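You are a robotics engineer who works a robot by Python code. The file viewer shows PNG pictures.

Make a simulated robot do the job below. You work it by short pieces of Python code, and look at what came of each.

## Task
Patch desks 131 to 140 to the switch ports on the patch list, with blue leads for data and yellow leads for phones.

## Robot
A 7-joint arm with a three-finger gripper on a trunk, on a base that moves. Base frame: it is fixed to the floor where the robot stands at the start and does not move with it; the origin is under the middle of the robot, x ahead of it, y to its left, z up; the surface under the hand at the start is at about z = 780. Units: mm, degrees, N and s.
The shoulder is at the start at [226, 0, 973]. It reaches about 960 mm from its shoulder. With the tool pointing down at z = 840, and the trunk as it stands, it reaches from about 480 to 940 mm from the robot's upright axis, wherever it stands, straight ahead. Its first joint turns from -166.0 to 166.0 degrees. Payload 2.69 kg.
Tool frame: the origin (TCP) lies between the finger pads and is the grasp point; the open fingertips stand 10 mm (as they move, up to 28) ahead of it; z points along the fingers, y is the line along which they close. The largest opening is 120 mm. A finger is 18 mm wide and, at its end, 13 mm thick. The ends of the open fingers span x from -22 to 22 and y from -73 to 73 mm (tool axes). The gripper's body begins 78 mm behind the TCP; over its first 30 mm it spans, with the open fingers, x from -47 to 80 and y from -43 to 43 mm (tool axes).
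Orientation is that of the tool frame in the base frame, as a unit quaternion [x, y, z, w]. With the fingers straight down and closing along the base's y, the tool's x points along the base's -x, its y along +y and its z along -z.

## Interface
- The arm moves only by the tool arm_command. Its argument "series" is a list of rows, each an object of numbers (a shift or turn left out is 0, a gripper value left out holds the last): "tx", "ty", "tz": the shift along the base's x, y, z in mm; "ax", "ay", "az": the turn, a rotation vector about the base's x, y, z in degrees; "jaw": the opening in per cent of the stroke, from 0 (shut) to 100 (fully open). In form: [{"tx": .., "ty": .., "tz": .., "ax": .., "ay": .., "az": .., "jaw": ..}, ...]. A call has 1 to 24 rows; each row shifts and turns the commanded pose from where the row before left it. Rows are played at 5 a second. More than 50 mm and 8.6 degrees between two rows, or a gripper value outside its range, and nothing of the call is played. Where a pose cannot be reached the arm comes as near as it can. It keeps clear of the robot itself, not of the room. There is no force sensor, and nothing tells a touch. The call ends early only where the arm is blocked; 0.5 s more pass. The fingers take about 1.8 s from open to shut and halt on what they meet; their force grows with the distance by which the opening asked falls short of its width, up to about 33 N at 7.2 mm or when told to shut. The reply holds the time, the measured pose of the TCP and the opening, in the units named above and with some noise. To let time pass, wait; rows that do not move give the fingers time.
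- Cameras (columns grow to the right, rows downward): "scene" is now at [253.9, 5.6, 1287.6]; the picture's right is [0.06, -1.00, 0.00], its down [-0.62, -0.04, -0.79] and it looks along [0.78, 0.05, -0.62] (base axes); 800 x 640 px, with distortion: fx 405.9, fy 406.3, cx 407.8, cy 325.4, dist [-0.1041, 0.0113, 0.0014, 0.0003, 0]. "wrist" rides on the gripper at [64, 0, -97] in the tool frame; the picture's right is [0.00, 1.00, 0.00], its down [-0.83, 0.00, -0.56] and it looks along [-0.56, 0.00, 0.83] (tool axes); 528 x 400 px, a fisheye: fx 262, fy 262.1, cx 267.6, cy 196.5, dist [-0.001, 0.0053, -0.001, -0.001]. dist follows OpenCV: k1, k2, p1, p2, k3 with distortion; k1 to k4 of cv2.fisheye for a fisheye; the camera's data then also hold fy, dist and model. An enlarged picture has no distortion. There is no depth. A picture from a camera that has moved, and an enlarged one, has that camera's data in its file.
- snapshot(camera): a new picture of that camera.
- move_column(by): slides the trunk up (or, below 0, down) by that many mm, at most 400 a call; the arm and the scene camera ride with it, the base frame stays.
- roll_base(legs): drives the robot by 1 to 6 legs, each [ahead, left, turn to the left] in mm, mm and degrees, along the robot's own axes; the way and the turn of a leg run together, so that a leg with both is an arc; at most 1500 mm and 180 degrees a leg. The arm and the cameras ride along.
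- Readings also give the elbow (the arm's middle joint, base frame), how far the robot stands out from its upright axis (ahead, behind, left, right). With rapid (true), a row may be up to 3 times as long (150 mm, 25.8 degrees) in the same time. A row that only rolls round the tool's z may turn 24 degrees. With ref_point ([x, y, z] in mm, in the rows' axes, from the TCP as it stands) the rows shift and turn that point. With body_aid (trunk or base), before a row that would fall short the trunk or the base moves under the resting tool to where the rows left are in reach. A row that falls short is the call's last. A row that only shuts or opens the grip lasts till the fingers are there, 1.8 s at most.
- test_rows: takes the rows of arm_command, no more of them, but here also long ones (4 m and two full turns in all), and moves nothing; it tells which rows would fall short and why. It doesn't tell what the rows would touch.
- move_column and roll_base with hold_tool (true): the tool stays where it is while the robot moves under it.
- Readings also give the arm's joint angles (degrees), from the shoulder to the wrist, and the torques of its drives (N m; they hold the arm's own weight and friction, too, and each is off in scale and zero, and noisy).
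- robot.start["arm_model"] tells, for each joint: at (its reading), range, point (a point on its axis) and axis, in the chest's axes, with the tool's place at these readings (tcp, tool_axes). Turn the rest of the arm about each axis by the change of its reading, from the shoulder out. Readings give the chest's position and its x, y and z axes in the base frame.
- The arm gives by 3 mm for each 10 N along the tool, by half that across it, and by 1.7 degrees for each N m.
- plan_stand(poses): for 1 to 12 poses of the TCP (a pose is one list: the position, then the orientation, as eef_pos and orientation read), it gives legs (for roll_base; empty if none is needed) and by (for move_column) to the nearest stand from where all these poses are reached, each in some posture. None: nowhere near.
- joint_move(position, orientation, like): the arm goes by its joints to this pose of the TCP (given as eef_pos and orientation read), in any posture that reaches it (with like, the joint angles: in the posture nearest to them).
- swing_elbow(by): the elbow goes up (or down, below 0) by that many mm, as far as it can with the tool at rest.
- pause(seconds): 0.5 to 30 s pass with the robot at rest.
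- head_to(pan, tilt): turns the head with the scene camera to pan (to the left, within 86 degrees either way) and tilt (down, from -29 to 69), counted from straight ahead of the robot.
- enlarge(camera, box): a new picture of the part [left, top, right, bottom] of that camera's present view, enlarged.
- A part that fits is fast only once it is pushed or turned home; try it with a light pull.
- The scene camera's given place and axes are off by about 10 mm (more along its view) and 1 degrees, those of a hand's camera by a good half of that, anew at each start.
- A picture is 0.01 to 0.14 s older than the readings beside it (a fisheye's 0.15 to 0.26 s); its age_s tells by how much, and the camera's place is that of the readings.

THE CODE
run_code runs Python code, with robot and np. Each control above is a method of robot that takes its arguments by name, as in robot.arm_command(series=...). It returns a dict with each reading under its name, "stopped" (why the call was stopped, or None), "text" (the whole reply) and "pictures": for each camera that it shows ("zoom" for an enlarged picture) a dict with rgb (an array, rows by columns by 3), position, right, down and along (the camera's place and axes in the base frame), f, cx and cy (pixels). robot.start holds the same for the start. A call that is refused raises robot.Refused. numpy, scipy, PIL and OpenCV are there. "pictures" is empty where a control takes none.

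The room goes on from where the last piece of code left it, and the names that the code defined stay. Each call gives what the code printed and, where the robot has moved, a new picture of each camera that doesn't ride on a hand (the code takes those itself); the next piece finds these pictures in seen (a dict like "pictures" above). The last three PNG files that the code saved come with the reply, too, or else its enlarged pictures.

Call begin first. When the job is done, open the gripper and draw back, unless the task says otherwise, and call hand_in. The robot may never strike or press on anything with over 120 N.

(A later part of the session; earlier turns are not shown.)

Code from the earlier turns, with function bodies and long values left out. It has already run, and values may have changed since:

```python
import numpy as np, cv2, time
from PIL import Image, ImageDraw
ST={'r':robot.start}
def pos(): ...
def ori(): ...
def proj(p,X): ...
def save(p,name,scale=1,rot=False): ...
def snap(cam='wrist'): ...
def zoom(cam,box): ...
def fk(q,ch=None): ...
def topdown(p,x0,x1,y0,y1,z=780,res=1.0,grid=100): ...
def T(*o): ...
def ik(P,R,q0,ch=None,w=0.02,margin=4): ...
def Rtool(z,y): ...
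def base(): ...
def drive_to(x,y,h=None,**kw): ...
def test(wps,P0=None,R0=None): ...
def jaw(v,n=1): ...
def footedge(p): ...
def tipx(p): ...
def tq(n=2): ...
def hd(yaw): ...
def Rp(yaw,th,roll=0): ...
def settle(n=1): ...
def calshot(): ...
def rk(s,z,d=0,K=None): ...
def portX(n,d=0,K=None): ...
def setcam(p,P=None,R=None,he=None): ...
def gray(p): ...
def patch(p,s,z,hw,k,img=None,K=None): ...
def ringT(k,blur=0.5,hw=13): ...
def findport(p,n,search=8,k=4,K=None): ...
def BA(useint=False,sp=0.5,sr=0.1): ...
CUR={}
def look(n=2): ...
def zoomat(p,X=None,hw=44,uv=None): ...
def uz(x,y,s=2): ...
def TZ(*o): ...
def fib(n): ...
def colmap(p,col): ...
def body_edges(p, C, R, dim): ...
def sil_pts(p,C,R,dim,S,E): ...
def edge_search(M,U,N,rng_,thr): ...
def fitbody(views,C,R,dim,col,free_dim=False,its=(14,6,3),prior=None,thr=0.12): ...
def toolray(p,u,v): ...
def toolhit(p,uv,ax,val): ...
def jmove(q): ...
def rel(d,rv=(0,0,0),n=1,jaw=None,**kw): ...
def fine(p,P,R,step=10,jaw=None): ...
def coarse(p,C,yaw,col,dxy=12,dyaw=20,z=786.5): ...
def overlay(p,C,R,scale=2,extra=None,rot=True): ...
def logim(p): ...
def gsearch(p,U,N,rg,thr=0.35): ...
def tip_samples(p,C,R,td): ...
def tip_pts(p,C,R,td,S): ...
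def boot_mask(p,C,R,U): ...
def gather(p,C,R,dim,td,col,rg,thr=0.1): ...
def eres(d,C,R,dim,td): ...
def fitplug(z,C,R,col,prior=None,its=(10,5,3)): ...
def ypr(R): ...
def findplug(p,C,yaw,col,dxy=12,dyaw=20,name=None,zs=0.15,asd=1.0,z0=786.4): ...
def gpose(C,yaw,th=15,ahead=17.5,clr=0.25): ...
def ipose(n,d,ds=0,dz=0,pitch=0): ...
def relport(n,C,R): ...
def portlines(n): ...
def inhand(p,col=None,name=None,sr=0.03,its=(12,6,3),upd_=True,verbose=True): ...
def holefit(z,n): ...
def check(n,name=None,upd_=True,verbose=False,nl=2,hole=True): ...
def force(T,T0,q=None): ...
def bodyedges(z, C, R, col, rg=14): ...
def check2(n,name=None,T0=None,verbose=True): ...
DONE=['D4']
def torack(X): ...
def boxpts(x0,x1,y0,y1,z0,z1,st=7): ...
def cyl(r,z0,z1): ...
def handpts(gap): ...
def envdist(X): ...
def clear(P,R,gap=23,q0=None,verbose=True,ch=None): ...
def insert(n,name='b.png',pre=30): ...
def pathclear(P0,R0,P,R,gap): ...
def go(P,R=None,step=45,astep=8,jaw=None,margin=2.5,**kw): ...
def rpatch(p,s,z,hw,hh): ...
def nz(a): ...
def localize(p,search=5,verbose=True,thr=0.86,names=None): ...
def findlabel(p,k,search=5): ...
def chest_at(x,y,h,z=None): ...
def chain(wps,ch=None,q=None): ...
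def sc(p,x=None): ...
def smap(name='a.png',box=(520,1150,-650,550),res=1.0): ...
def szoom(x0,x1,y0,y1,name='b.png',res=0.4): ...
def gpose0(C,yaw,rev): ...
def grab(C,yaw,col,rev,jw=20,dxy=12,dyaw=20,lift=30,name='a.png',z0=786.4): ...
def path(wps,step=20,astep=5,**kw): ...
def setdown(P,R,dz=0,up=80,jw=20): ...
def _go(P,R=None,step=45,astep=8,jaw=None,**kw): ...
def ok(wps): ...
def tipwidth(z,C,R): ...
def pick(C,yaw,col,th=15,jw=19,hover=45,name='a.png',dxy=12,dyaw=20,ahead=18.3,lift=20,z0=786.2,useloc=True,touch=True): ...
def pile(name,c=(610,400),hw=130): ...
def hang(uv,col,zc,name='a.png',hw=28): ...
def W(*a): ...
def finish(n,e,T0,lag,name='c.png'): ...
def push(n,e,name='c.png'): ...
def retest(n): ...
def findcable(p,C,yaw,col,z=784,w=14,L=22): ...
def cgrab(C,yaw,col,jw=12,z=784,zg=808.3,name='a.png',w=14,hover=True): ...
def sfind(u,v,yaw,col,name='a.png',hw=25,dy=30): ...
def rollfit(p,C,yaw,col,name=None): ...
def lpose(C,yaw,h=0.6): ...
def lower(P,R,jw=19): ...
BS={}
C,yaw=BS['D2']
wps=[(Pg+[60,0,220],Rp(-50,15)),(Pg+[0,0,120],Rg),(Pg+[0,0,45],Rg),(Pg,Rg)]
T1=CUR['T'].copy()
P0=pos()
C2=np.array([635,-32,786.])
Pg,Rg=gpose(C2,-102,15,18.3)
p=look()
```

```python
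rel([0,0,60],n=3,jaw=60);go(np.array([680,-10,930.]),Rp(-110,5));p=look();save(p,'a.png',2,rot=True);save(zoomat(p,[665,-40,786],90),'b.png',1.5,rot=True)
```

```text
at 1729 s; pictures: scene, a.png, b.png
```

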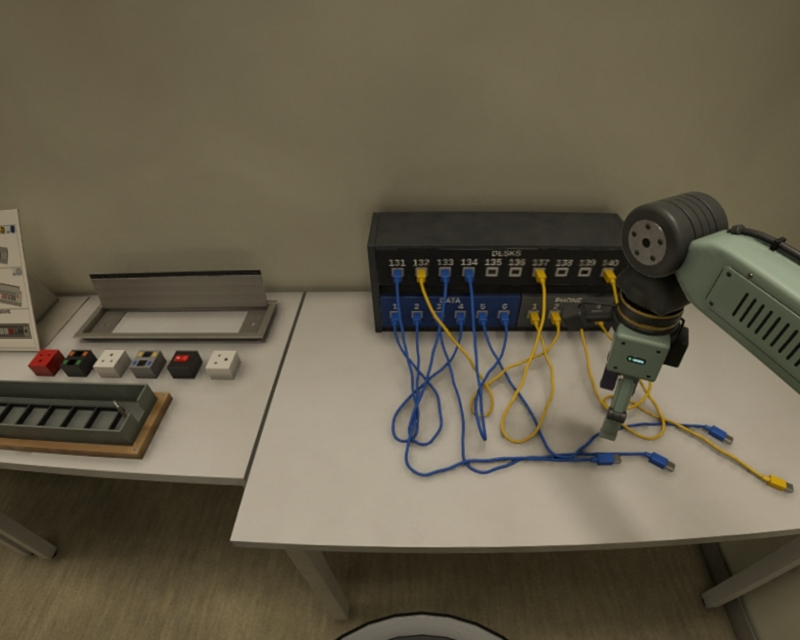

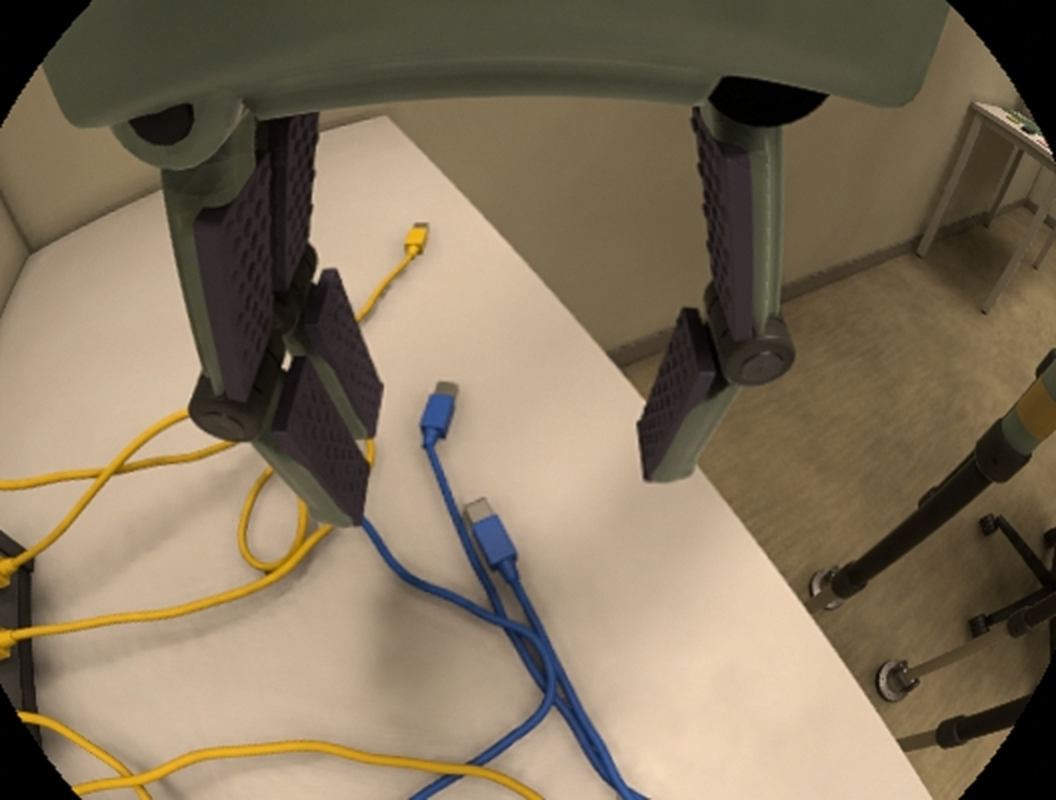

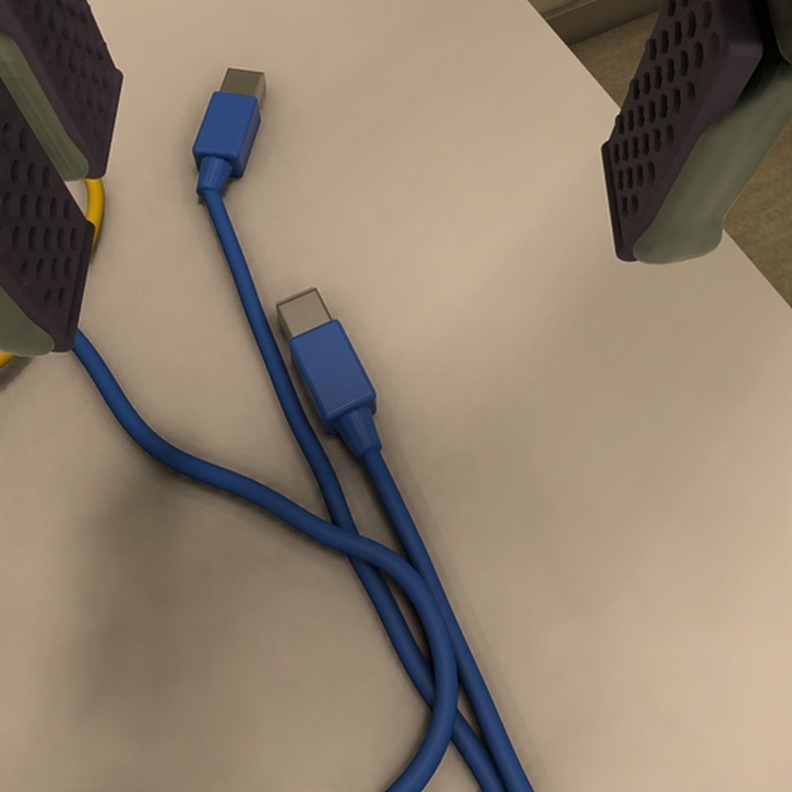

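```python
_findplug=findplug
def findplug(p,C,yaw,col,*a,**k):
    Cn,R,z=_findplug(p,C,yaw,col,*a,**k)
    if np.allclose(Cn[:2],np.array(C)[:2],atol=1e-6): raise RuntimeError('no plug found')
    return Cn,R,z
go(np.array([720,-30,1020.]),Rp(-80,15),step=30,jaw=19);drive_to(85,-110)
C,yaw=BS['P4'];Pg,Rg=gpose(C,yaw,15,18.3);wps=[(Pg+[0,0,130],Rg),(Pg+[0,0,45],Rg),(Pg,Rg)];chain(wps);assert ok(wps)
path(wps[:1],step=30);pick(C,yaw,'y')
```

```text
base [  88.8 -105.4    7.7] []
clear hand(rack,back,right) [281. 405. 328.] arm [316. 391. 207.] ik err 0.0 [  93.  111.  -80.  119.  104. -101.  144.]
clear hand(rack,back,right) [275. 405. 328.] arm [280. 391. 194.] ik err 0.0 [ 92. 105. -90. 123.  95. -95. 147.]
clear hand(rack,back,right) [275. 405. 328.] arm [269. 391. 190.] ik err 0.0 [ 91. 102. -95. 123.  89. -92. 149.]
every row is in reach
plug [ 661.47 -308.69  786.13] ypr [-112.67   -0.33    2.66] score 2.00 n58+21 inl74 med0.33
plug [ 659.54 -307.78  786.46] ypr [-113.06   -1.07   -1.25] score 2.00 n71+21 inl89 med0.28
plug [ 661.87 -306.84  786.13] ypr [-113.21   -0.22   -0.44] score 2.00 n70+21 inl82 med0.41
at grip: err fwd,lat,z [ 1.12  0.02 -0.3 ] read z 812.9 F [ 0.29  0.19 -3.43] touched True
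plug [ 660.06 -305.95  786.18] ypr [-112.85   -0.14   -0.06] score 2.00 n70+21 inl82 med0.19
at grip: err fwd,lat,z [ 0.4  -0.27 -0.3 ] read z 812.3 F [ 0.54  0.48 -4.55] touched True
gap 14.7
  in hand: moved [0.45 0.13 0.46] [-0.12 -0.23  0.01] tool [-11.17   1.13  29.24] n85+21 tipmed0.18 med0.34
   plug ypr in tool [-0.12 -0.3   0.01]
at 1749 s; pictures: scene, a.png
```

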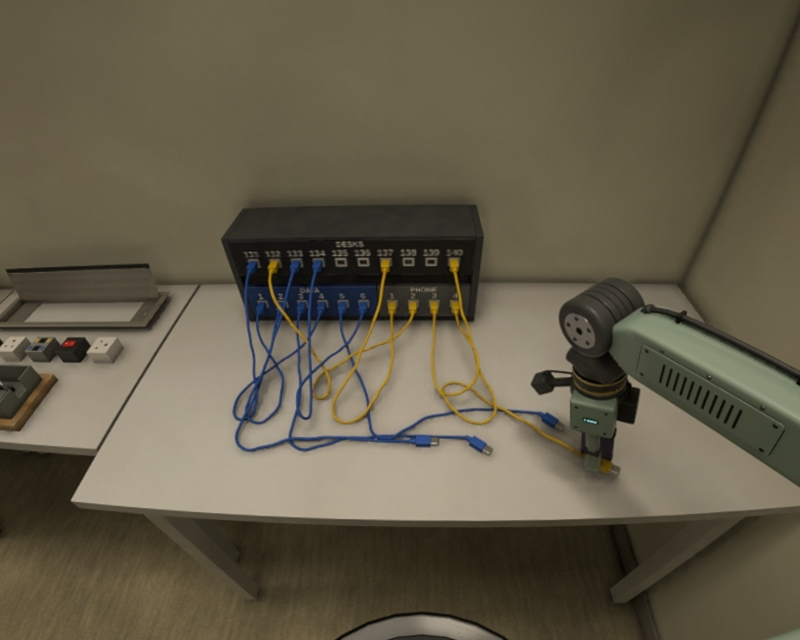

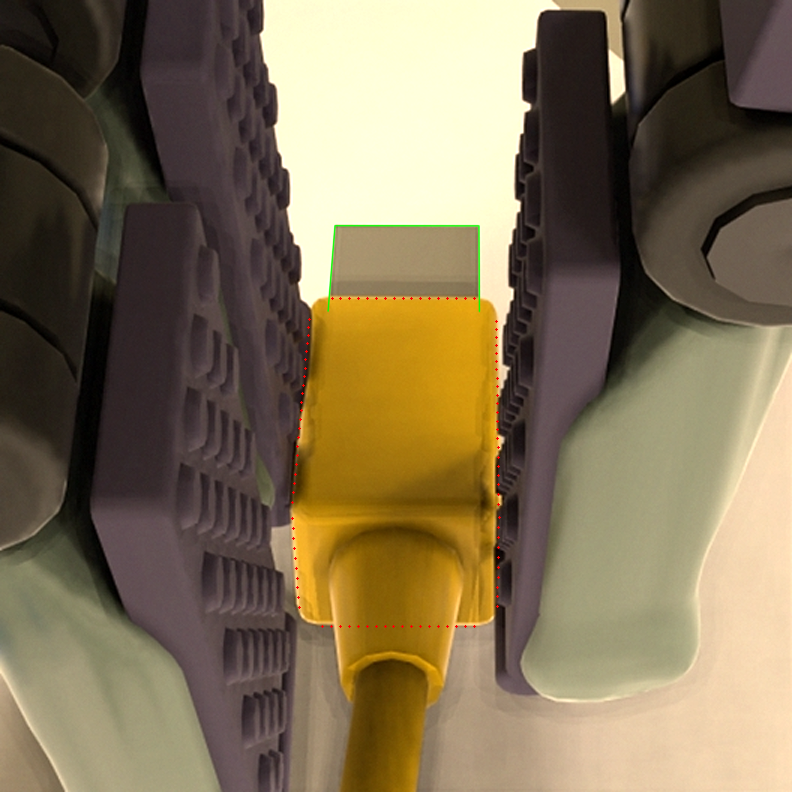

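```python
wps=W((665,-260,900,-95,15),(665,-150,990,-65,15),(670,-20,1050,-35,15),(715,100,1050,-10,15));chain(wps);assert ok(wps);path(wps,step=14,astep=5)
p=look();save(p,'a.png',2,rot=True);pile('b.png',c=(420,390),hw=130)
```

```text
clear hand(rack,back,right) [284. 413. 362.] arm [298. 401. 195.] ik err 0.0 [ 91. 106. -83. 126.  97. -98. 138.]
clear hand(rack,back,right) [281. 413. 475.] arm [355. 419. 219.] ik err 0.0 [  81.  111.  -67.  129.  108. -102.  124.]
clear hand(rack,back,right) [262. 397. 596.] arm [397. 425. 275.] ik err 0.0 [  63.  116.  -60.  123.  114. -103.  110.]
clear hand(rack,back,right) [207. 341. 703.] arm [363. 378. 351.] ik err 0.0 [ 43. 116. -68. 112. 107. -99.  92.]
every row is in reach
at 1760 s; pictures: scene, a.png, b.png
```

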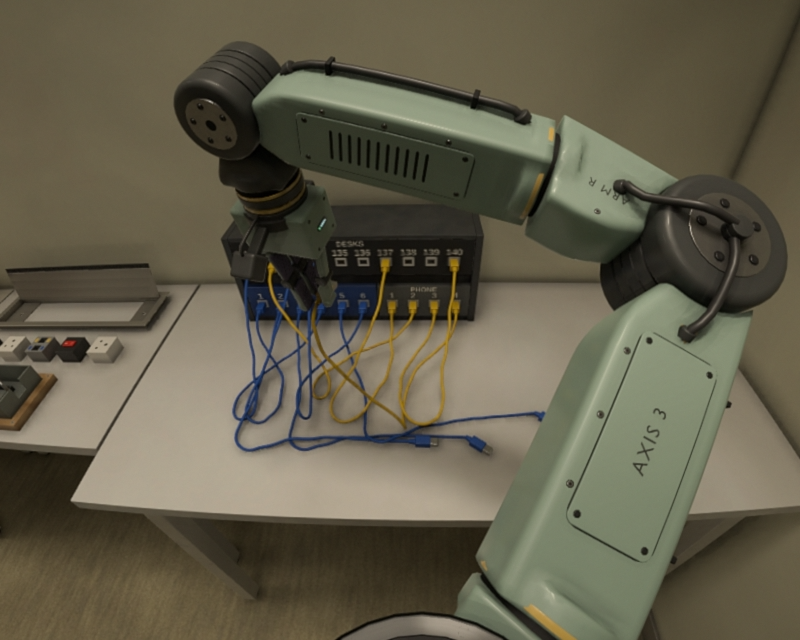

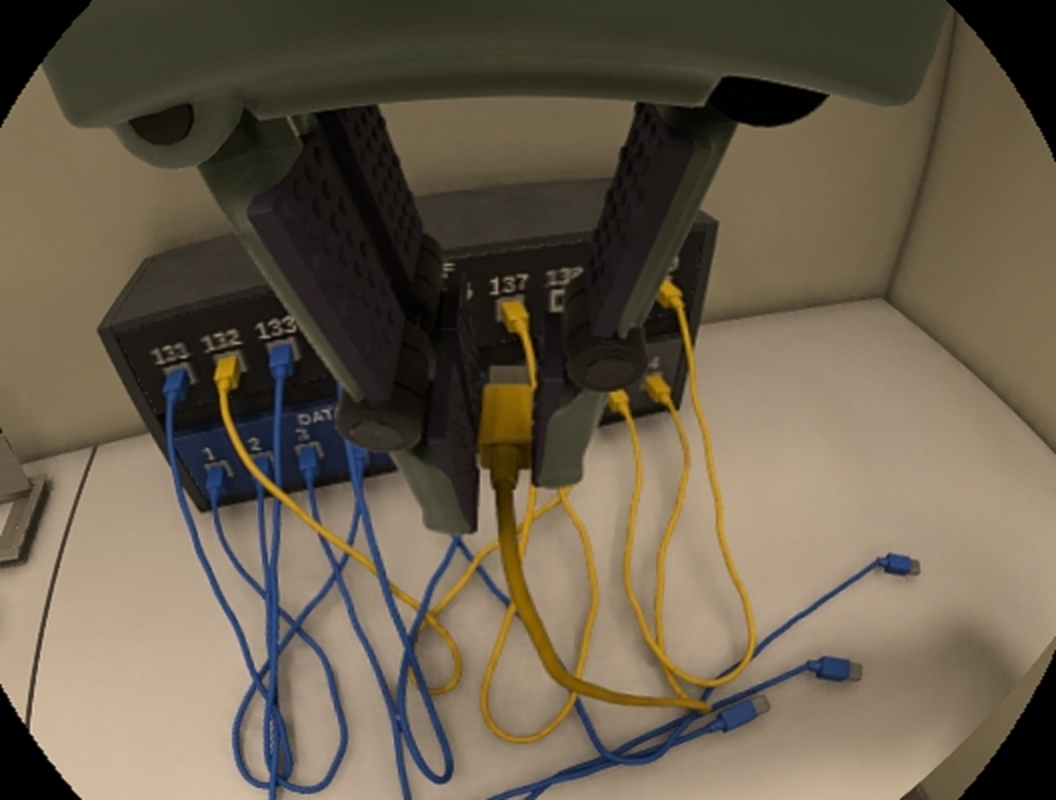

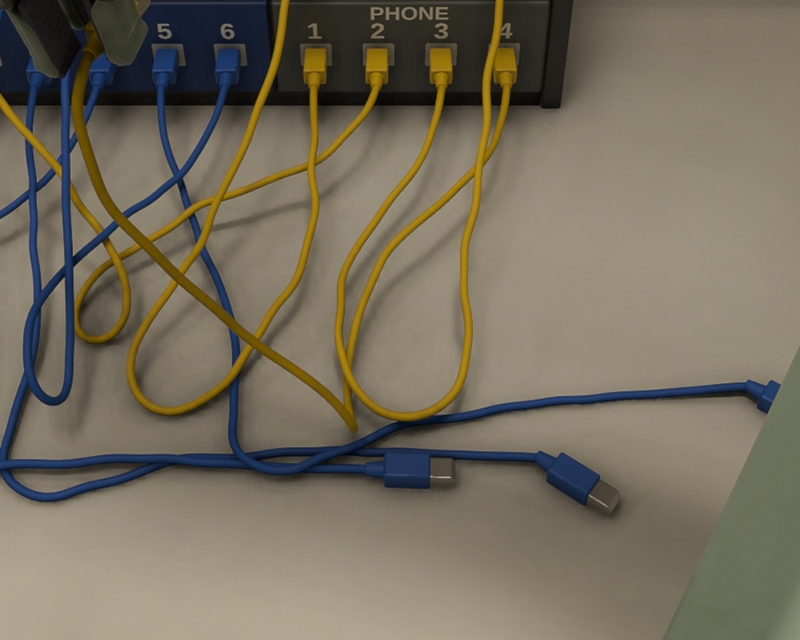

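```python
wps=W((790,128,1000,5,15))+[ipose('135',60),ipose('135',45)];chain(wps+[ipose('135',-13.3)]);assert ok(wps+[ipose('135',-13.3)]);path(wps,step=15,astep=4)
print(insert('135'));print(DONE)
```

```text
clear hand(rack,back,right) [129. 268. 720.] arm [275. 303. 369.] ik err 0.0 [ 36. 108. -75. 103.  97. -95.  71.]
clear hand(rack,back,right) [ 75. 214. 718.] arm [204. 247. 383.] ik err 0.0 [ 33. 104. -81.  95.  91. -91.  63.]
clear hand(rack,back,right) [ 60. 199. 718.] arm [195. 232. 390.] ik err 0.0 [ 32. 104. -81.  91.  91. -91.  61.]
clear hand(rack,back,right) [  2. 141. 718.] arm [166. 173. 425.] ik err 0.0 [ 25. 103. -83.  77.  89. -90.  52.]
every row is in reach
  in hand: moved [ 0.19 -0.01  0.21] [-0.99  0.71 -0.01] tool [-11.41   1.12  29.08] n85+21 tipmed0.11 med0.72
135 d,s,z [29.49 -0.79 -0.53] ypr [-1.14  0.88 -0.2 ] tool [-11.41   1.12  29.08] np 15 hole [nan nan nan] T [ 1.45 29.8   8.04 -1.19 -0.48  0.24]
135 d,s,z [ 6.15 -0.11  1.9 ] ypr [ 0.12 -1.11  0.13] tool [-11.19   1.1   29.22] np 15 hole [ 0.35 -0.49  0.05] T [ 1.49 30.88  7.99 -1.   -0.53  0.35]
135 d,s,z [ 2.02  1.68 -0.56] ypr [ 0.04 -0.27  0.11] tool [-11.15   1.08  29.25] np 14 hole [ 0.38 -0.52  0.07] T [ 1.4  31.61  8.12 -1.06 -0.48  0.32]
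135 d,s,z [ 0.95  0.17 -0.2 ] ypr [ 0.1  -0.32  0.11] tool [-11.15   1.06  29.25] np 16 hole [ 0.38 -0.51  0.06] T [ 1.27 31.64  7.92 -1.   -0.5   0.35]
135 d,s,z [-0.7   0.47 -0.15] ypr [ 0.11 -0.31  0.13] slip [0.   0.01] np 17 F [-0.24 -0.05  0.13]
135 d,s,z [-2.47  0.45  0.08] ypr [ 0.11 -0.25  0.13] slip [ 0.48 -0.03] np 17 F [ 1.41  0.04 -0.11]
135 d,s,z [-3.89  0.48  0.09] ypr [ 0.07 -0.11  0.12] slip [ 0.5  -1.07] np 17 F [3.57 0.7  0.04]
135 d,s,z [-6.63  0.62  0.09] ypr [ 0.06 -0.05  0.05] slip [0.45 0.4 ] np 17 F [4.64 1.45 0.15]
135 d,s,z [-8.28  0.65  0.08] ypr [0.11 0.24 0.01] slip [0.45 0.36] np 17 F [10.1   1.91 -0.29]
135 d,s,z [-11.71   0.65   0.12] ypr [0.1  0.09 0.03] slip [1.05 0.63] np 17 F [ 9.2   1.59 -1.82]
135 d,s,z [-12.75   0.63   0.14] ypr [0.1  0.23 0.03] slip [0.82 0.36] np 17 F [9.05 1.56 0.14]
135 d,s,z [-13.42   0.69   0.1 ] ypr [ 0.05  0.34 -0.04] slip [0.85 0.62] np 17 F [13.18  2.92 -1.98]
135 d,s,z [-13.42   0.72   0.1 ] ypr [ 0.04  0.62 -0.06] slip [0.81 0.61] np 16 F [17.6   3.9  -0.59]
135 d,s,z [-13.26   0.66   0.23] ypr [ 0.12 -0.57  0.14] slip [0.75 0.61] np 17 F [-3.38 -0.82 -1.67]
SEATED 135 depth 13.42 pull 3.4 N
True
['D4', 'D1', 'D2', '131', 'D3', '133', 'D5', 'P4', 'P3', '140', 'P2', '132', 'D6', '134', 'P1', '137', '135']
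at 1792 s; pictures: scene, b.png, c.png
```

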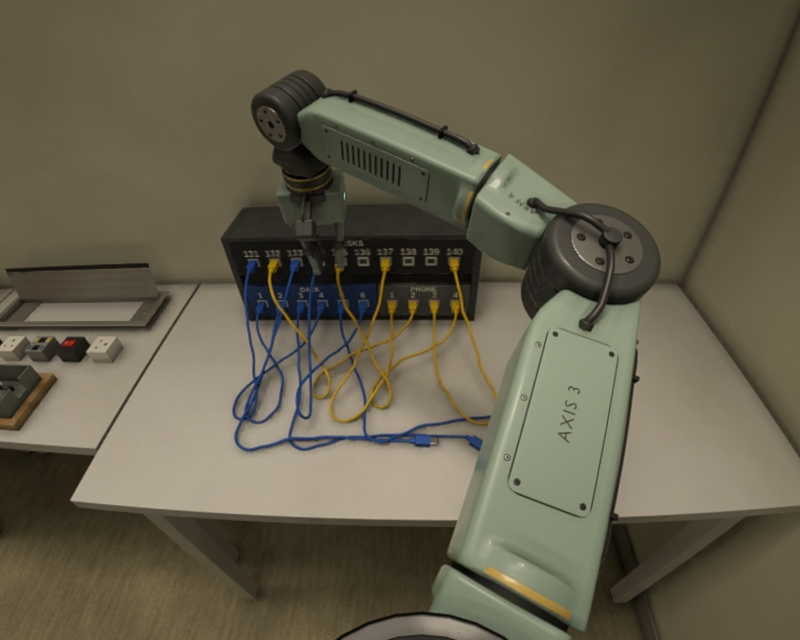

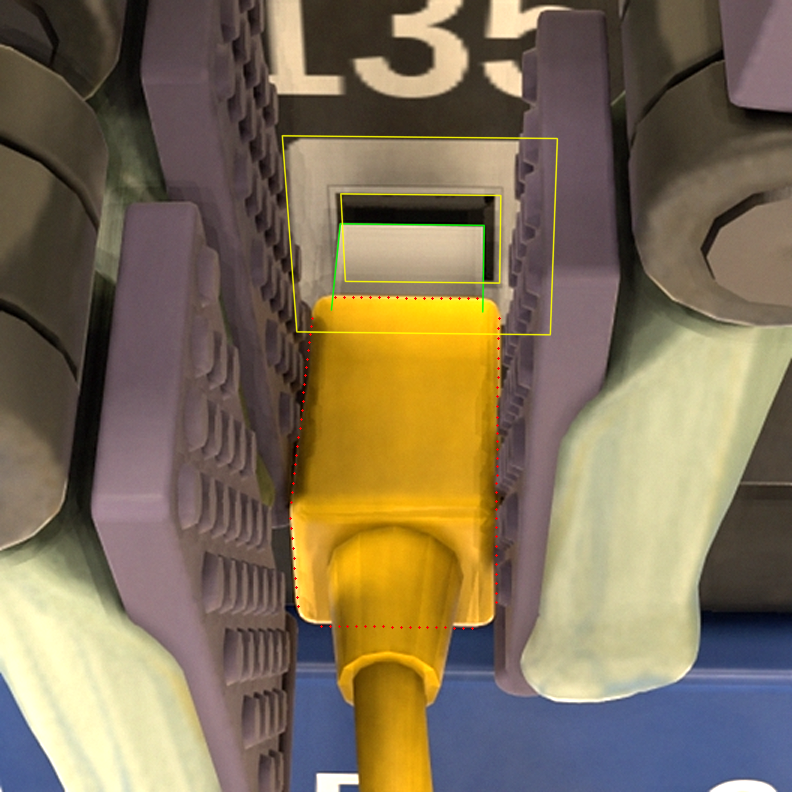

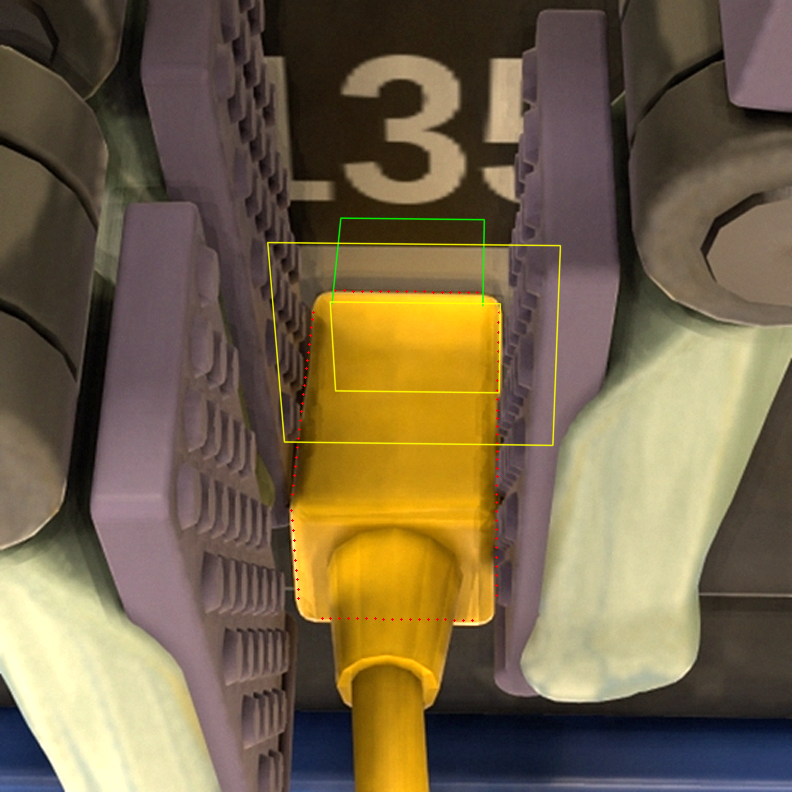

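```python
go(np.array([800,100,1050.]),Rp(0,15),step=30);go(np.array([780,-280,1060.]),Rp(-60,15),step=40);drive_to(85,-30)
S=sc(snap('scene'));uv=proj(S,[[744,-243,786]])[0];C,yaw=sfind(uv[0],uv[1],-122,'b',name='b.png')
Pg,Rg=gpose(C,yaw,15,18.3);wps=[(Pg+[0,0,130],Rg),(Pg+[0,0,45],Rg),(Pg,Rg)];chain(wps);assert ok(wps)
path(wps[:1],step=30);pick(C,yaw,'b')
```

```text
base [ 85.7 -37.    7.7] []
[ 739.79 -231.63  786.3 ] [-118.92    7.65   17.94] n13+3 inl14 med0.19 score 1.5310345
clear hand(rack,back,right) [172. 304. 391.] arm [226. 291. 285.] ik err 0.0 [  78.  105.  -83.  101.   99. -107.  149.]
clear hand(rack,back,right) [165. 304. 391.] arm [178. 291. 276.] ik err 0.0 [  79.   99.  -90.  104.   92. -101.  152.]
clear hand(rack,back,right) [165. 304. 391.] arm [162. 291. 274.] ik err 0.0 [ 78.  96. -94. 105.  88. -98. 153.]
every row is in reach
plug [ 747.36 -238.47  786.18] ypr [-118.24   -0.63    2.49] score 1.97 n58+21 inl72 med0.34
plug [ 747.41 -236.65  786.04] ypr [-118.34   -0.43   -0.22] score 1.93 n73+21 inl87 med0.23
plug [ 748.34 -236.37  786.12] ypr [-118.49    0.08   -0.27] score 1.93 n71+21 inl69 med0.50
at grip: err fwd,lat,z [ 0.96  0.68 -0.3 ] read z 812.5 F [ 0.12  0.45 -2.44] touched True
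gap 14.6
  in hand: moved [0.1  0.09 0.1 ] [-0.17 -0.18 -0.01] tool [-10.12   1.09  29.43] n85+21 tipmed0.09 med0.39
   plug ypr in tool [-0.17 -0.14 -0.01]
at 1812 s; pictures: scene, b.png, a.png
```

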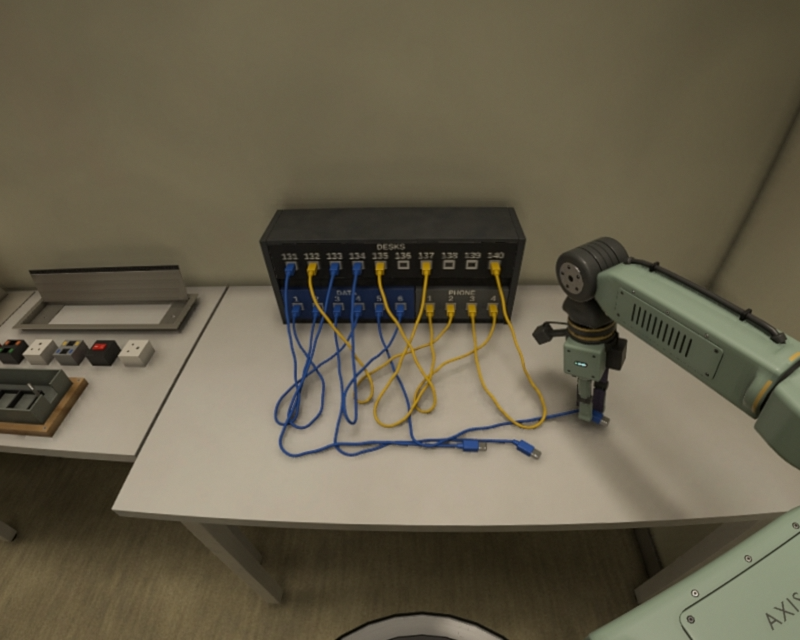

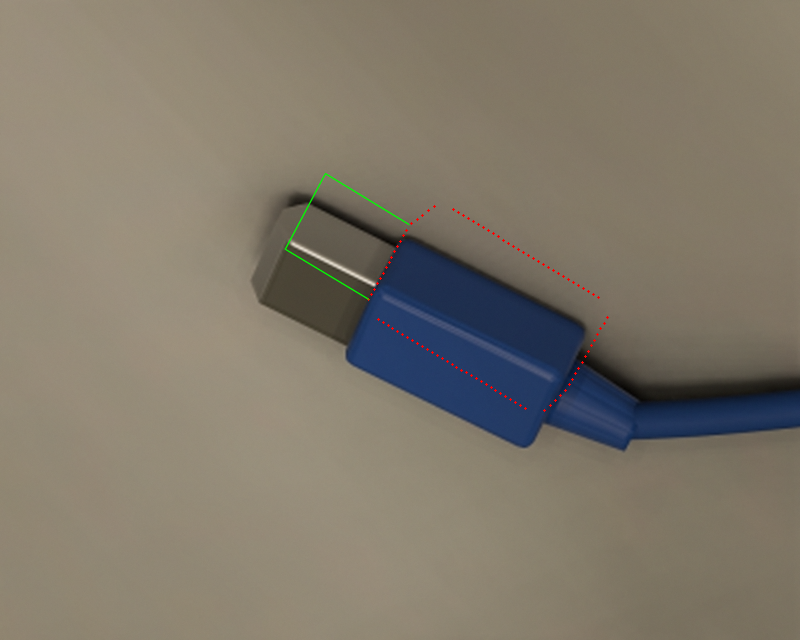

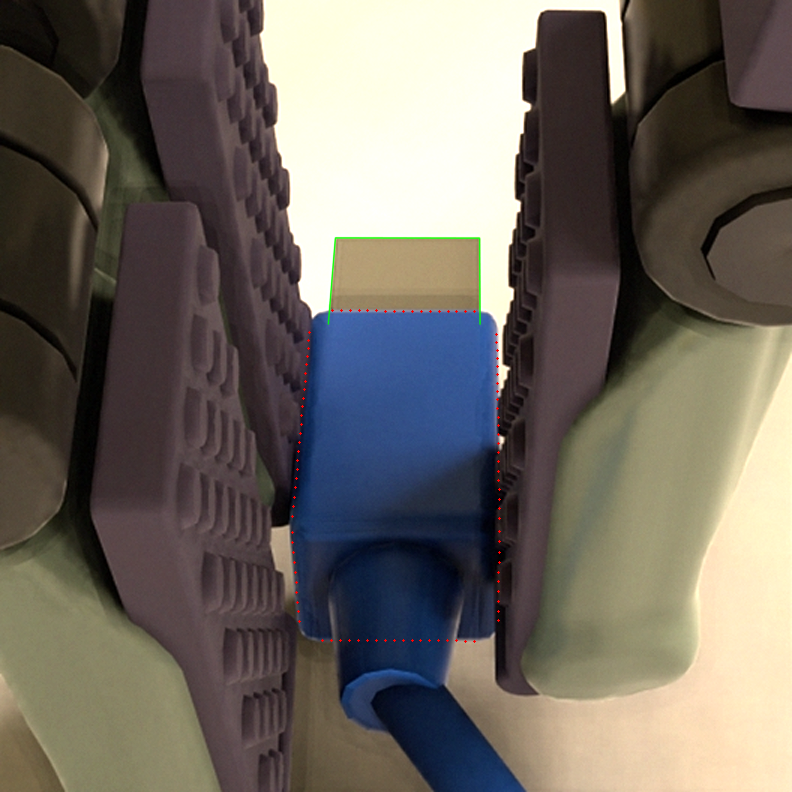

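```python
wps=W((690,-215,890,-110,15),(660,-170,980,-85,15),(665,-90,1070,-50,15),(700,-20,1090,-15,15));chain(wps);assert ok(wps);path(wps,step=14,astep=5)
p=look();save(p,'a.png',2,rot=True);pile('b.png',c=(440,390),hw=130)
```

```text
clear hand(rack,back,right) [236. 370. 400.] arm [250. 356. 269.] ik err 0.0 [ 88. 104. -87. 117.  96. -99. 146.]
clear hand(rack,back,right) [286. 416. 456.] arm [338. 406. 276.] ik err 0.0 [  91.  108.  -71.  124.  104. -105.  128.]
clear hand(rack,back,right) [281. 408. 531.] arm [411. 426. 292.] ik err 0.0 [  82.  110.  -56.  122.  111. -110.  104.]
clear hand(rack,back,right) [247. 369. 586.] arm [411. 406. 308.] ik err 0.0 [  71.  108.  -54.  117.  109. -108.   76.]
every row is in reach
at 1821 s; pictures: scene, a.png, b.png
```

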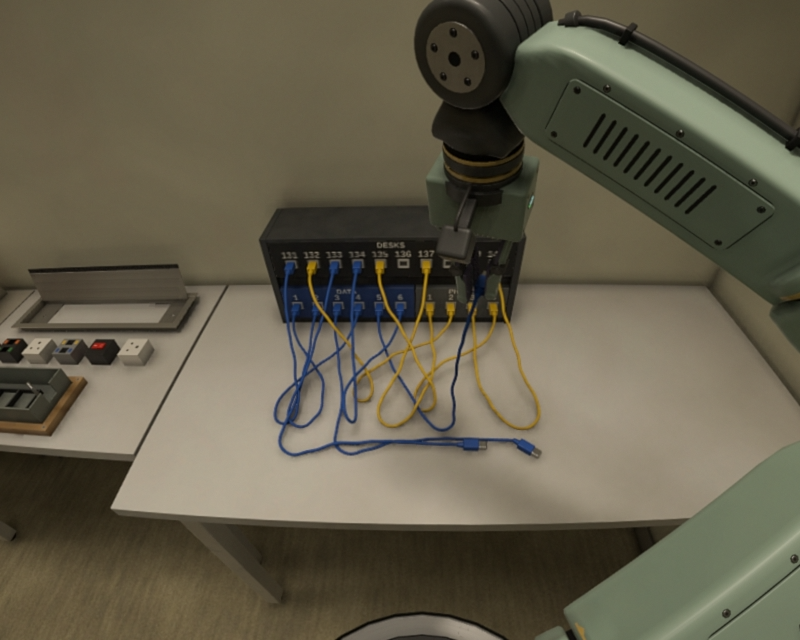

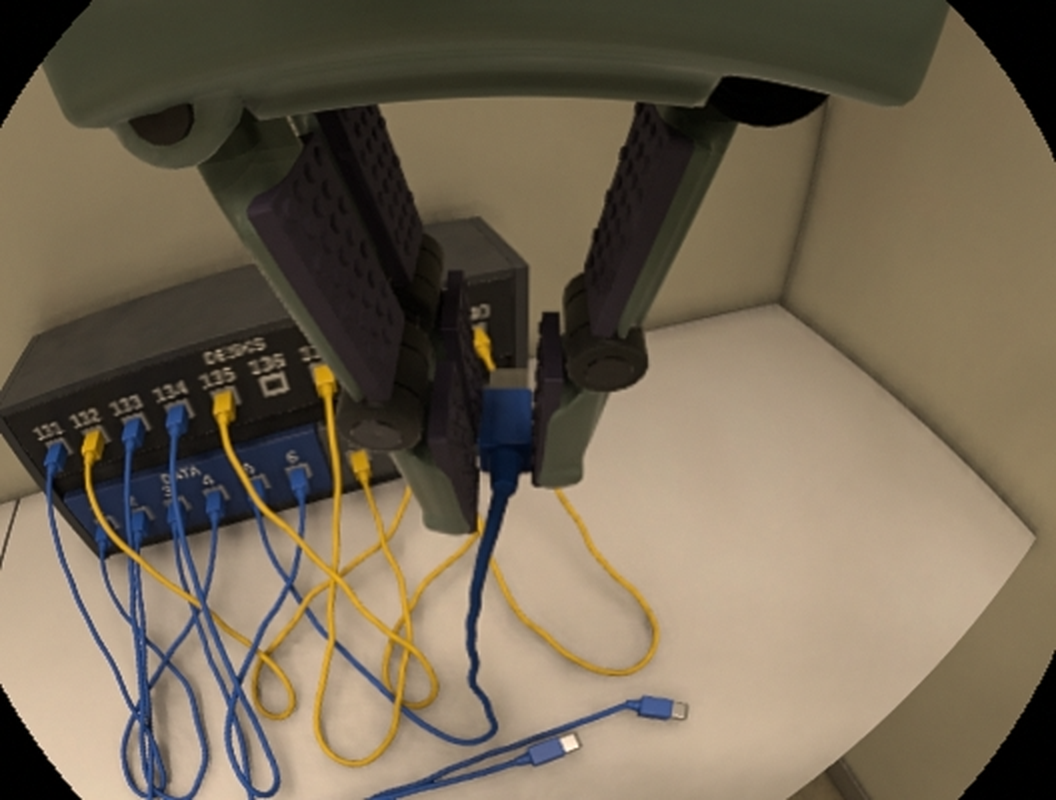

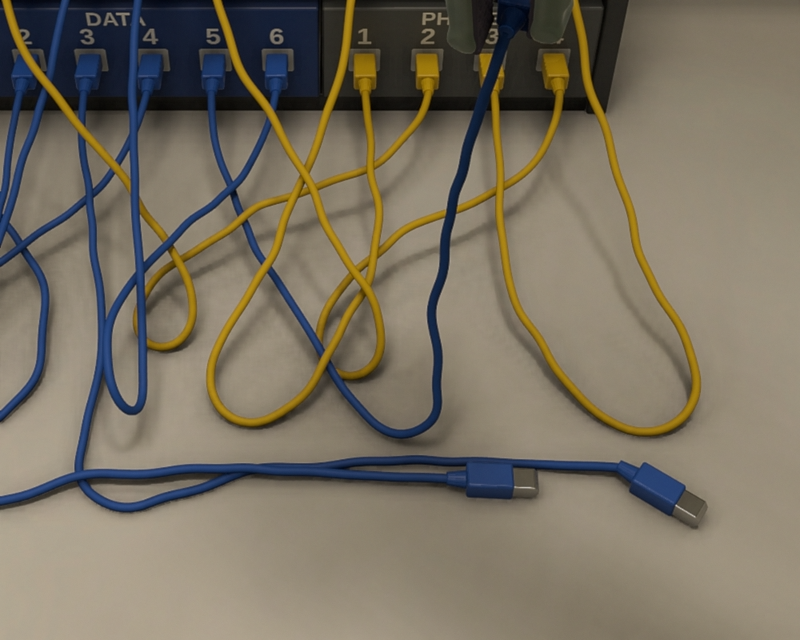

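```python
wps=W((790,2,1010,3,15))+[ipose('138',60),ipose('138',45)];chain(wps+[ipose('138',-13.3)]);assert ok(wps+[ipose('138',-13.3)]);path(wps,step=15,astep=4)
print(insert('138'));print(DONE)
```

```text
clear hand(rack,back,right) [144. 283. 596.] arm [292. 318. 319.] ik err 0.0 [ 64. 102. -67. 110.  97. -99.  54.]
clear hand(rack,back,right) [ 74. 213. 592.] arm [204. 247. 338.] ik err 0.0 [ 57.  98. -74. 100.  90. -93.  44.]
clear hand(rack,back,right) [ 59. 198. 592.] arm [195. 232. 345.] ik err 0.0 [ 55.  98. -75.  97.  89. -93.  42.]
clear hand(rack,back,right) [  1. 140. 592.] arm [166. 173. 379.] ik err 0.0 [ 48.  98. -77.  83.  88. -92.  36.]
every row is in reach
  in hand: moved [ 0.04 -0.1   0.04] [-0.8  -0.02  0.02] tool [-10.17   0.99  29.41] n86+21 tipmed0.17 med0.55
138 d,s,z [30.21  1.33 -1.36] ypr [-0.94 -0.09  0.07] tool [-10.17   0.99  29.41] np 13 hole [nan nan nan] T [ 1.47 28.63  8.27 -0.7  -0.38  0.36]
138 d,s,z [ 6.22 -0.8   1.68] ypr [ 0.01 -0.44  0.12] tool [-10.06   1.02  29.48] np 11 hole [ 0.41 -0.56  0.06] T [ 1.45 30.02  7.95 -0.4  -0.4   0.38]
138 d,s,z [ 2.41  0.16 -0.61] ypr [-0.41 -0.03  0.1 ] tool [-10.05   1.11  29.48] np 11 hole [ 0.43 -0.58  0.1 ] T [ 1.44 30.45  8.26 -0.51 -0.35  0.38]
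138 d,s,z [ 1.35 -0.76 -0.68] ypr [-0.03  0.02  0.11] tool [-10.06   1.    29.48] np 12 hole [ 0.4  -0.55  0.11] T [ 1.46 30.63  8.13 -0.47 -0.36  0.4 ]
138 d,s,z [ 0.73 -0.25  0.26] ypr [0.07 0.01 0.12] tool [-10.06   0.92  29.49] np 12 hole [ 0.41 -0.56  0.07] T [ 1.3  30.63  8.04 -0.49 -0.34  0.38]
138 d,s,z [-0.84  0.14  0.25] ypr [0.07 0.01 0.14] slip [-0.02  0.43] np 12 F [ 0.2  -0.06 -0.19]
138 d,s,z [-2.63  0.16  0.46] ypr [0.06 0.1  0.09] slip [-0.06  0.05] np 11 F [1.73 0.27 0.09]
138 d,s,z [-3.81  0.36  0.46] ypr [0.1  0.19 0.08] slip [-0.04  0.24] np 12 F [ 3.49  0.47 -0.09]
138 d,s,z [-6.99  0.28  0.39] ypr [0.12 0.29 0.11] slip [-0.08  0.08] np 11 F [5.83 0.52 0.07]
138 d,s,z [-8.21  0.37  0.4 ] ypr [0.09 0.51 0.06] slip [-0.12  0.39] np 12 F [10.06  1.48  0.11]
138 d,s,z [-11.55   0.49   0.33] ypr [0.24 0.55 0.2 ] slip [-0.11  0.23] np 11 F [ 9.31 -0.63  0.97]
138 d,s,z [-13.05   0.47   0.27] ypr [0.06 0.54 0.11] slip [-0.04  0.23] np 11 F [10.92  0.94  0.31]
138 d,s,z [-13.09   0.49   0.24] ypr [0.09 0.78 0.09] slip [-0.07  0.39] np 10 F [14.98  1.55  0.32]
138 d,s,z [-13.11   0.47   0.36] ypr [ 0.08 -0.13  0.12] slip [-0.04  0.38] np 10 F [-3.26 -0.33  0.82]
SEATED 138 depth 13.09 pull 3.3 N
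True
['D4', 'D1', 'D2', '131', 'D3', '133', 'D5', 'P4', 'P3', '140', 'P2', '132', 'D6', '134', 'P1', '137', '135', '138']
at 1852 s; pictures: scene, b.png, c.png
```

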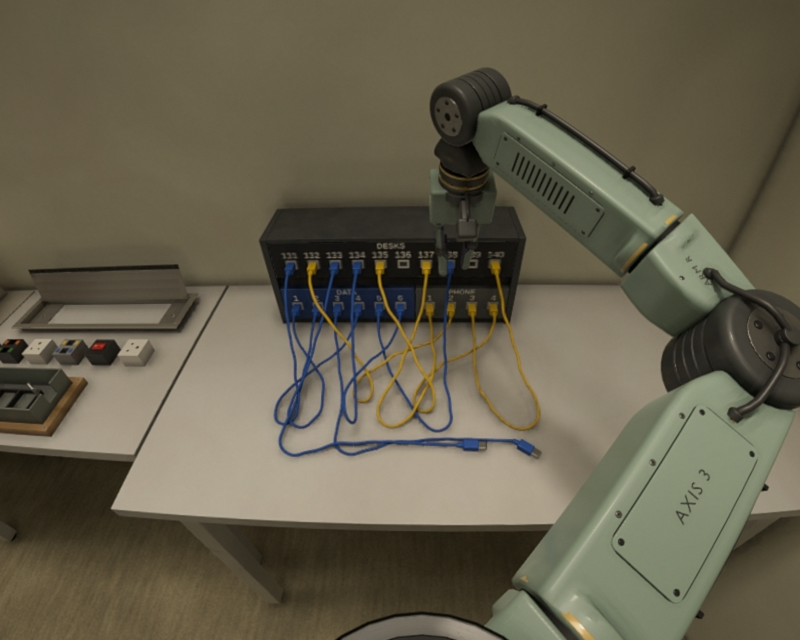

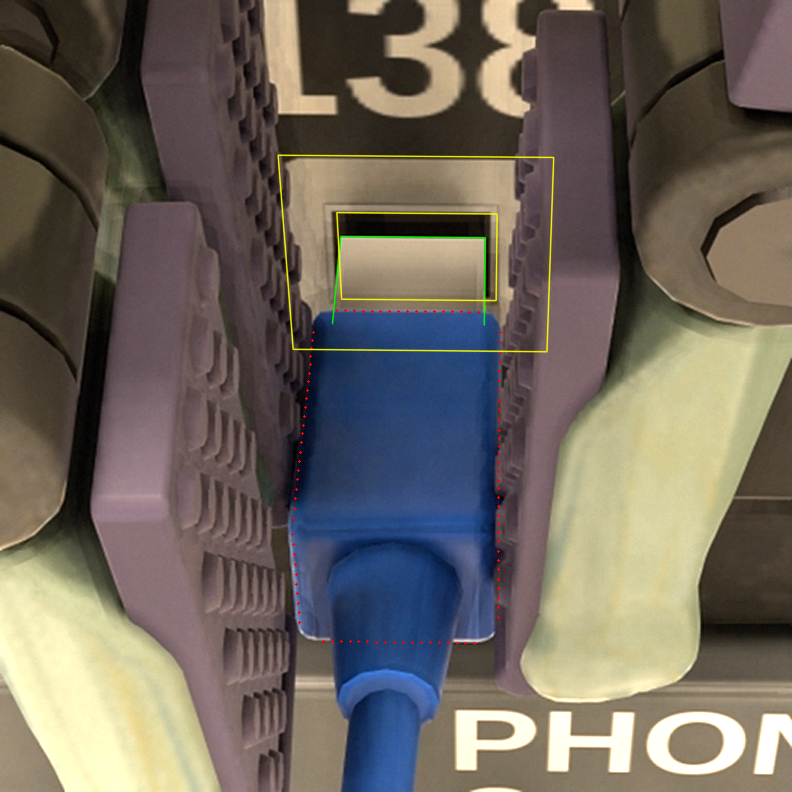

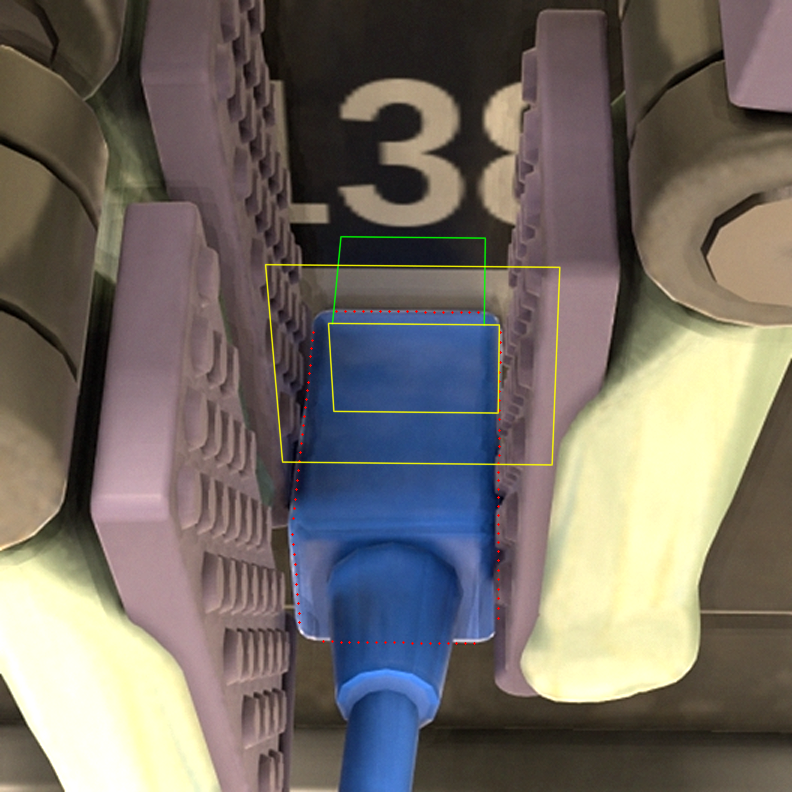

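```python
go(np.array([780,0,1050.]),Rp(0,15),step=30);go(np.array([740,-200,1060.]),Rp(-70,15),step=40);drive_to(85,90)
C,yaw=BS['D3'];Pg,Rg=gpose(C,yaw,15,18.3);wps=[(Pg+[0,0,130],Rg),(Pg+[0,0,60],Rg),(Pg,Rg)];chain(wps);assert ok(wps)
path(wps[:2],step=30,jaw=70);p=look();C,R,z=findplug(p,C,yaw,'b');yaw=ypr(R)[0]
def foot(im,C,yaw,x1,y1,res,jw=19):
    d=ImageDraw.Draw(im);g=jw*0.6
    for a0,a1,l0_,l1 in((11,-7,g,g+13),(-15,-33,g,g+13),(-2,-20,-g,-g-13)):
        q=[np.array(C)+a*hd(yaw)+l*hd(yaw+90) for a,l in((a0,l0_),(a1,l0_),(a1,l1),(a0,l1),(a0,l0_))]
        d.line([((y1-k[1])/res,(x1-k[0])/res) for k in q],fill=(0,255,0))
    return im
foot(topdown(p,610,790,-200,0,784,0.25,50),C,yaw,790,0,0.25).save('a.png')
```

```text
base [80.6 87.8  7.6] []
clear hand(rack,back,right) [205. 338. 504.] arm [252. 327. 398.] ik err 0.0 [  87.  106.  -81.  109.  101. -107.  153.]
clear hand(rack,back,right) [199. 338. 504.] arm [215. 327. 390.] ik err 0.0 [  87.  101.  -88.  112.   95. -102.  155.]
clear hand(rack,back,right) [199. 338. 504.] arm [195. 327. 386.] ik err 0.0 [ 87.  97. -94. 113.  89. -98. 157.]
every row is in reach
plug [ 686.94 -124.98  786.29] ypr [-119.86   -0.1     0.24] score 2.00 n59+21 inl80 med0.14
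at 1862 s; pictures: scene, a.png
```

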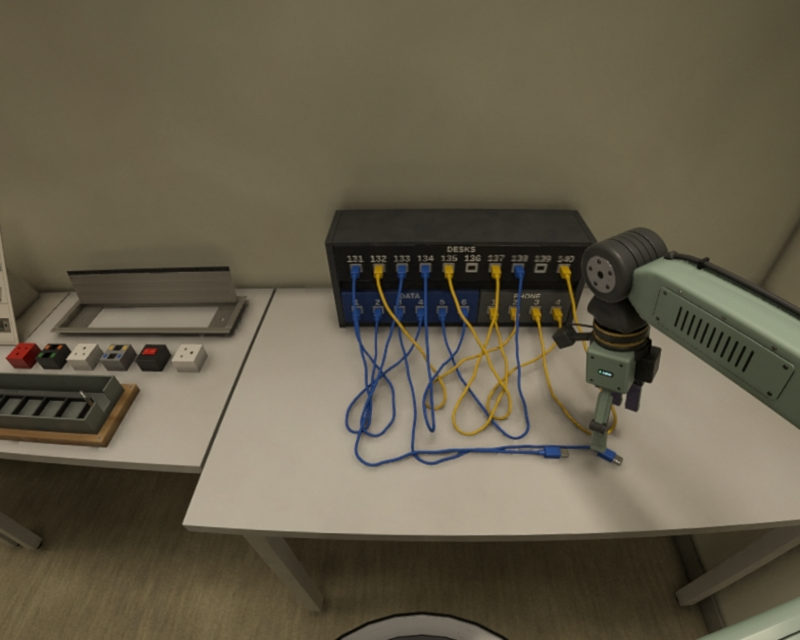

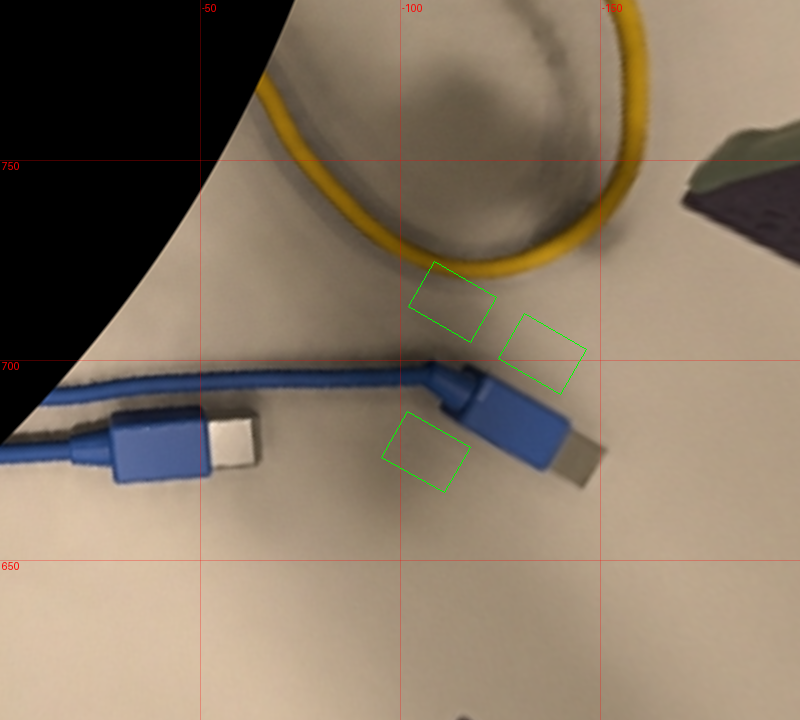

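```python
pick(C,yaw,'b',jw=16)
```

```text
plug [ 686.84 -124.06  786.07] ypr [-119.86   -0.06    0.06] score 2.00 n58+21 inl79 med0.18
plug [ 686.75 -124.12  786.02] ypr [-119.88   -0.31    0.06] score 1.95 n73+21 inl90 med0.17
plug [ 688.86 -124.7   786.11] ypr [-119.76    0.68   -0.93] score 1.93 n71+21 inl82 med0.45
at grip: err fwd,lat,z [ 1.5   0.11 -0.3 ] read z 812.8 F [ 0.32  0.13 -2.81] touched True
plug [ 687.32 -124.73  786.13] ypr [-119.75    0.5    -0.66] score 1.93 n70+21 inl85 med0.28
at grip: err fwd,lat,z [-1.02 -0.58 -0.3 ] read z 811.9 F [ 0.52  0.23 -2.77] touched True
plug [ 687.09 -124.08  786.11] ypr [-119.73    0.48   -0.68] score 1.93 n71+21 inl83 med0.43
at grip: err fwd,lat,z [ 0.05  0.07 -0.3 ] read z 811.2 F [ 0.52  0.11 -2.42] touched True
gap 14.3
  in hand: moved [0.09 0.12 0.09] [-0.15  0.1  -0.01] tool [-11.04   1.12  29.67] n83+21 tipmed0.03 med0.43
   plug ypr in tool [-0.15  0.34 -0.01]
at 1882 s; pictures: scene, a.png
```

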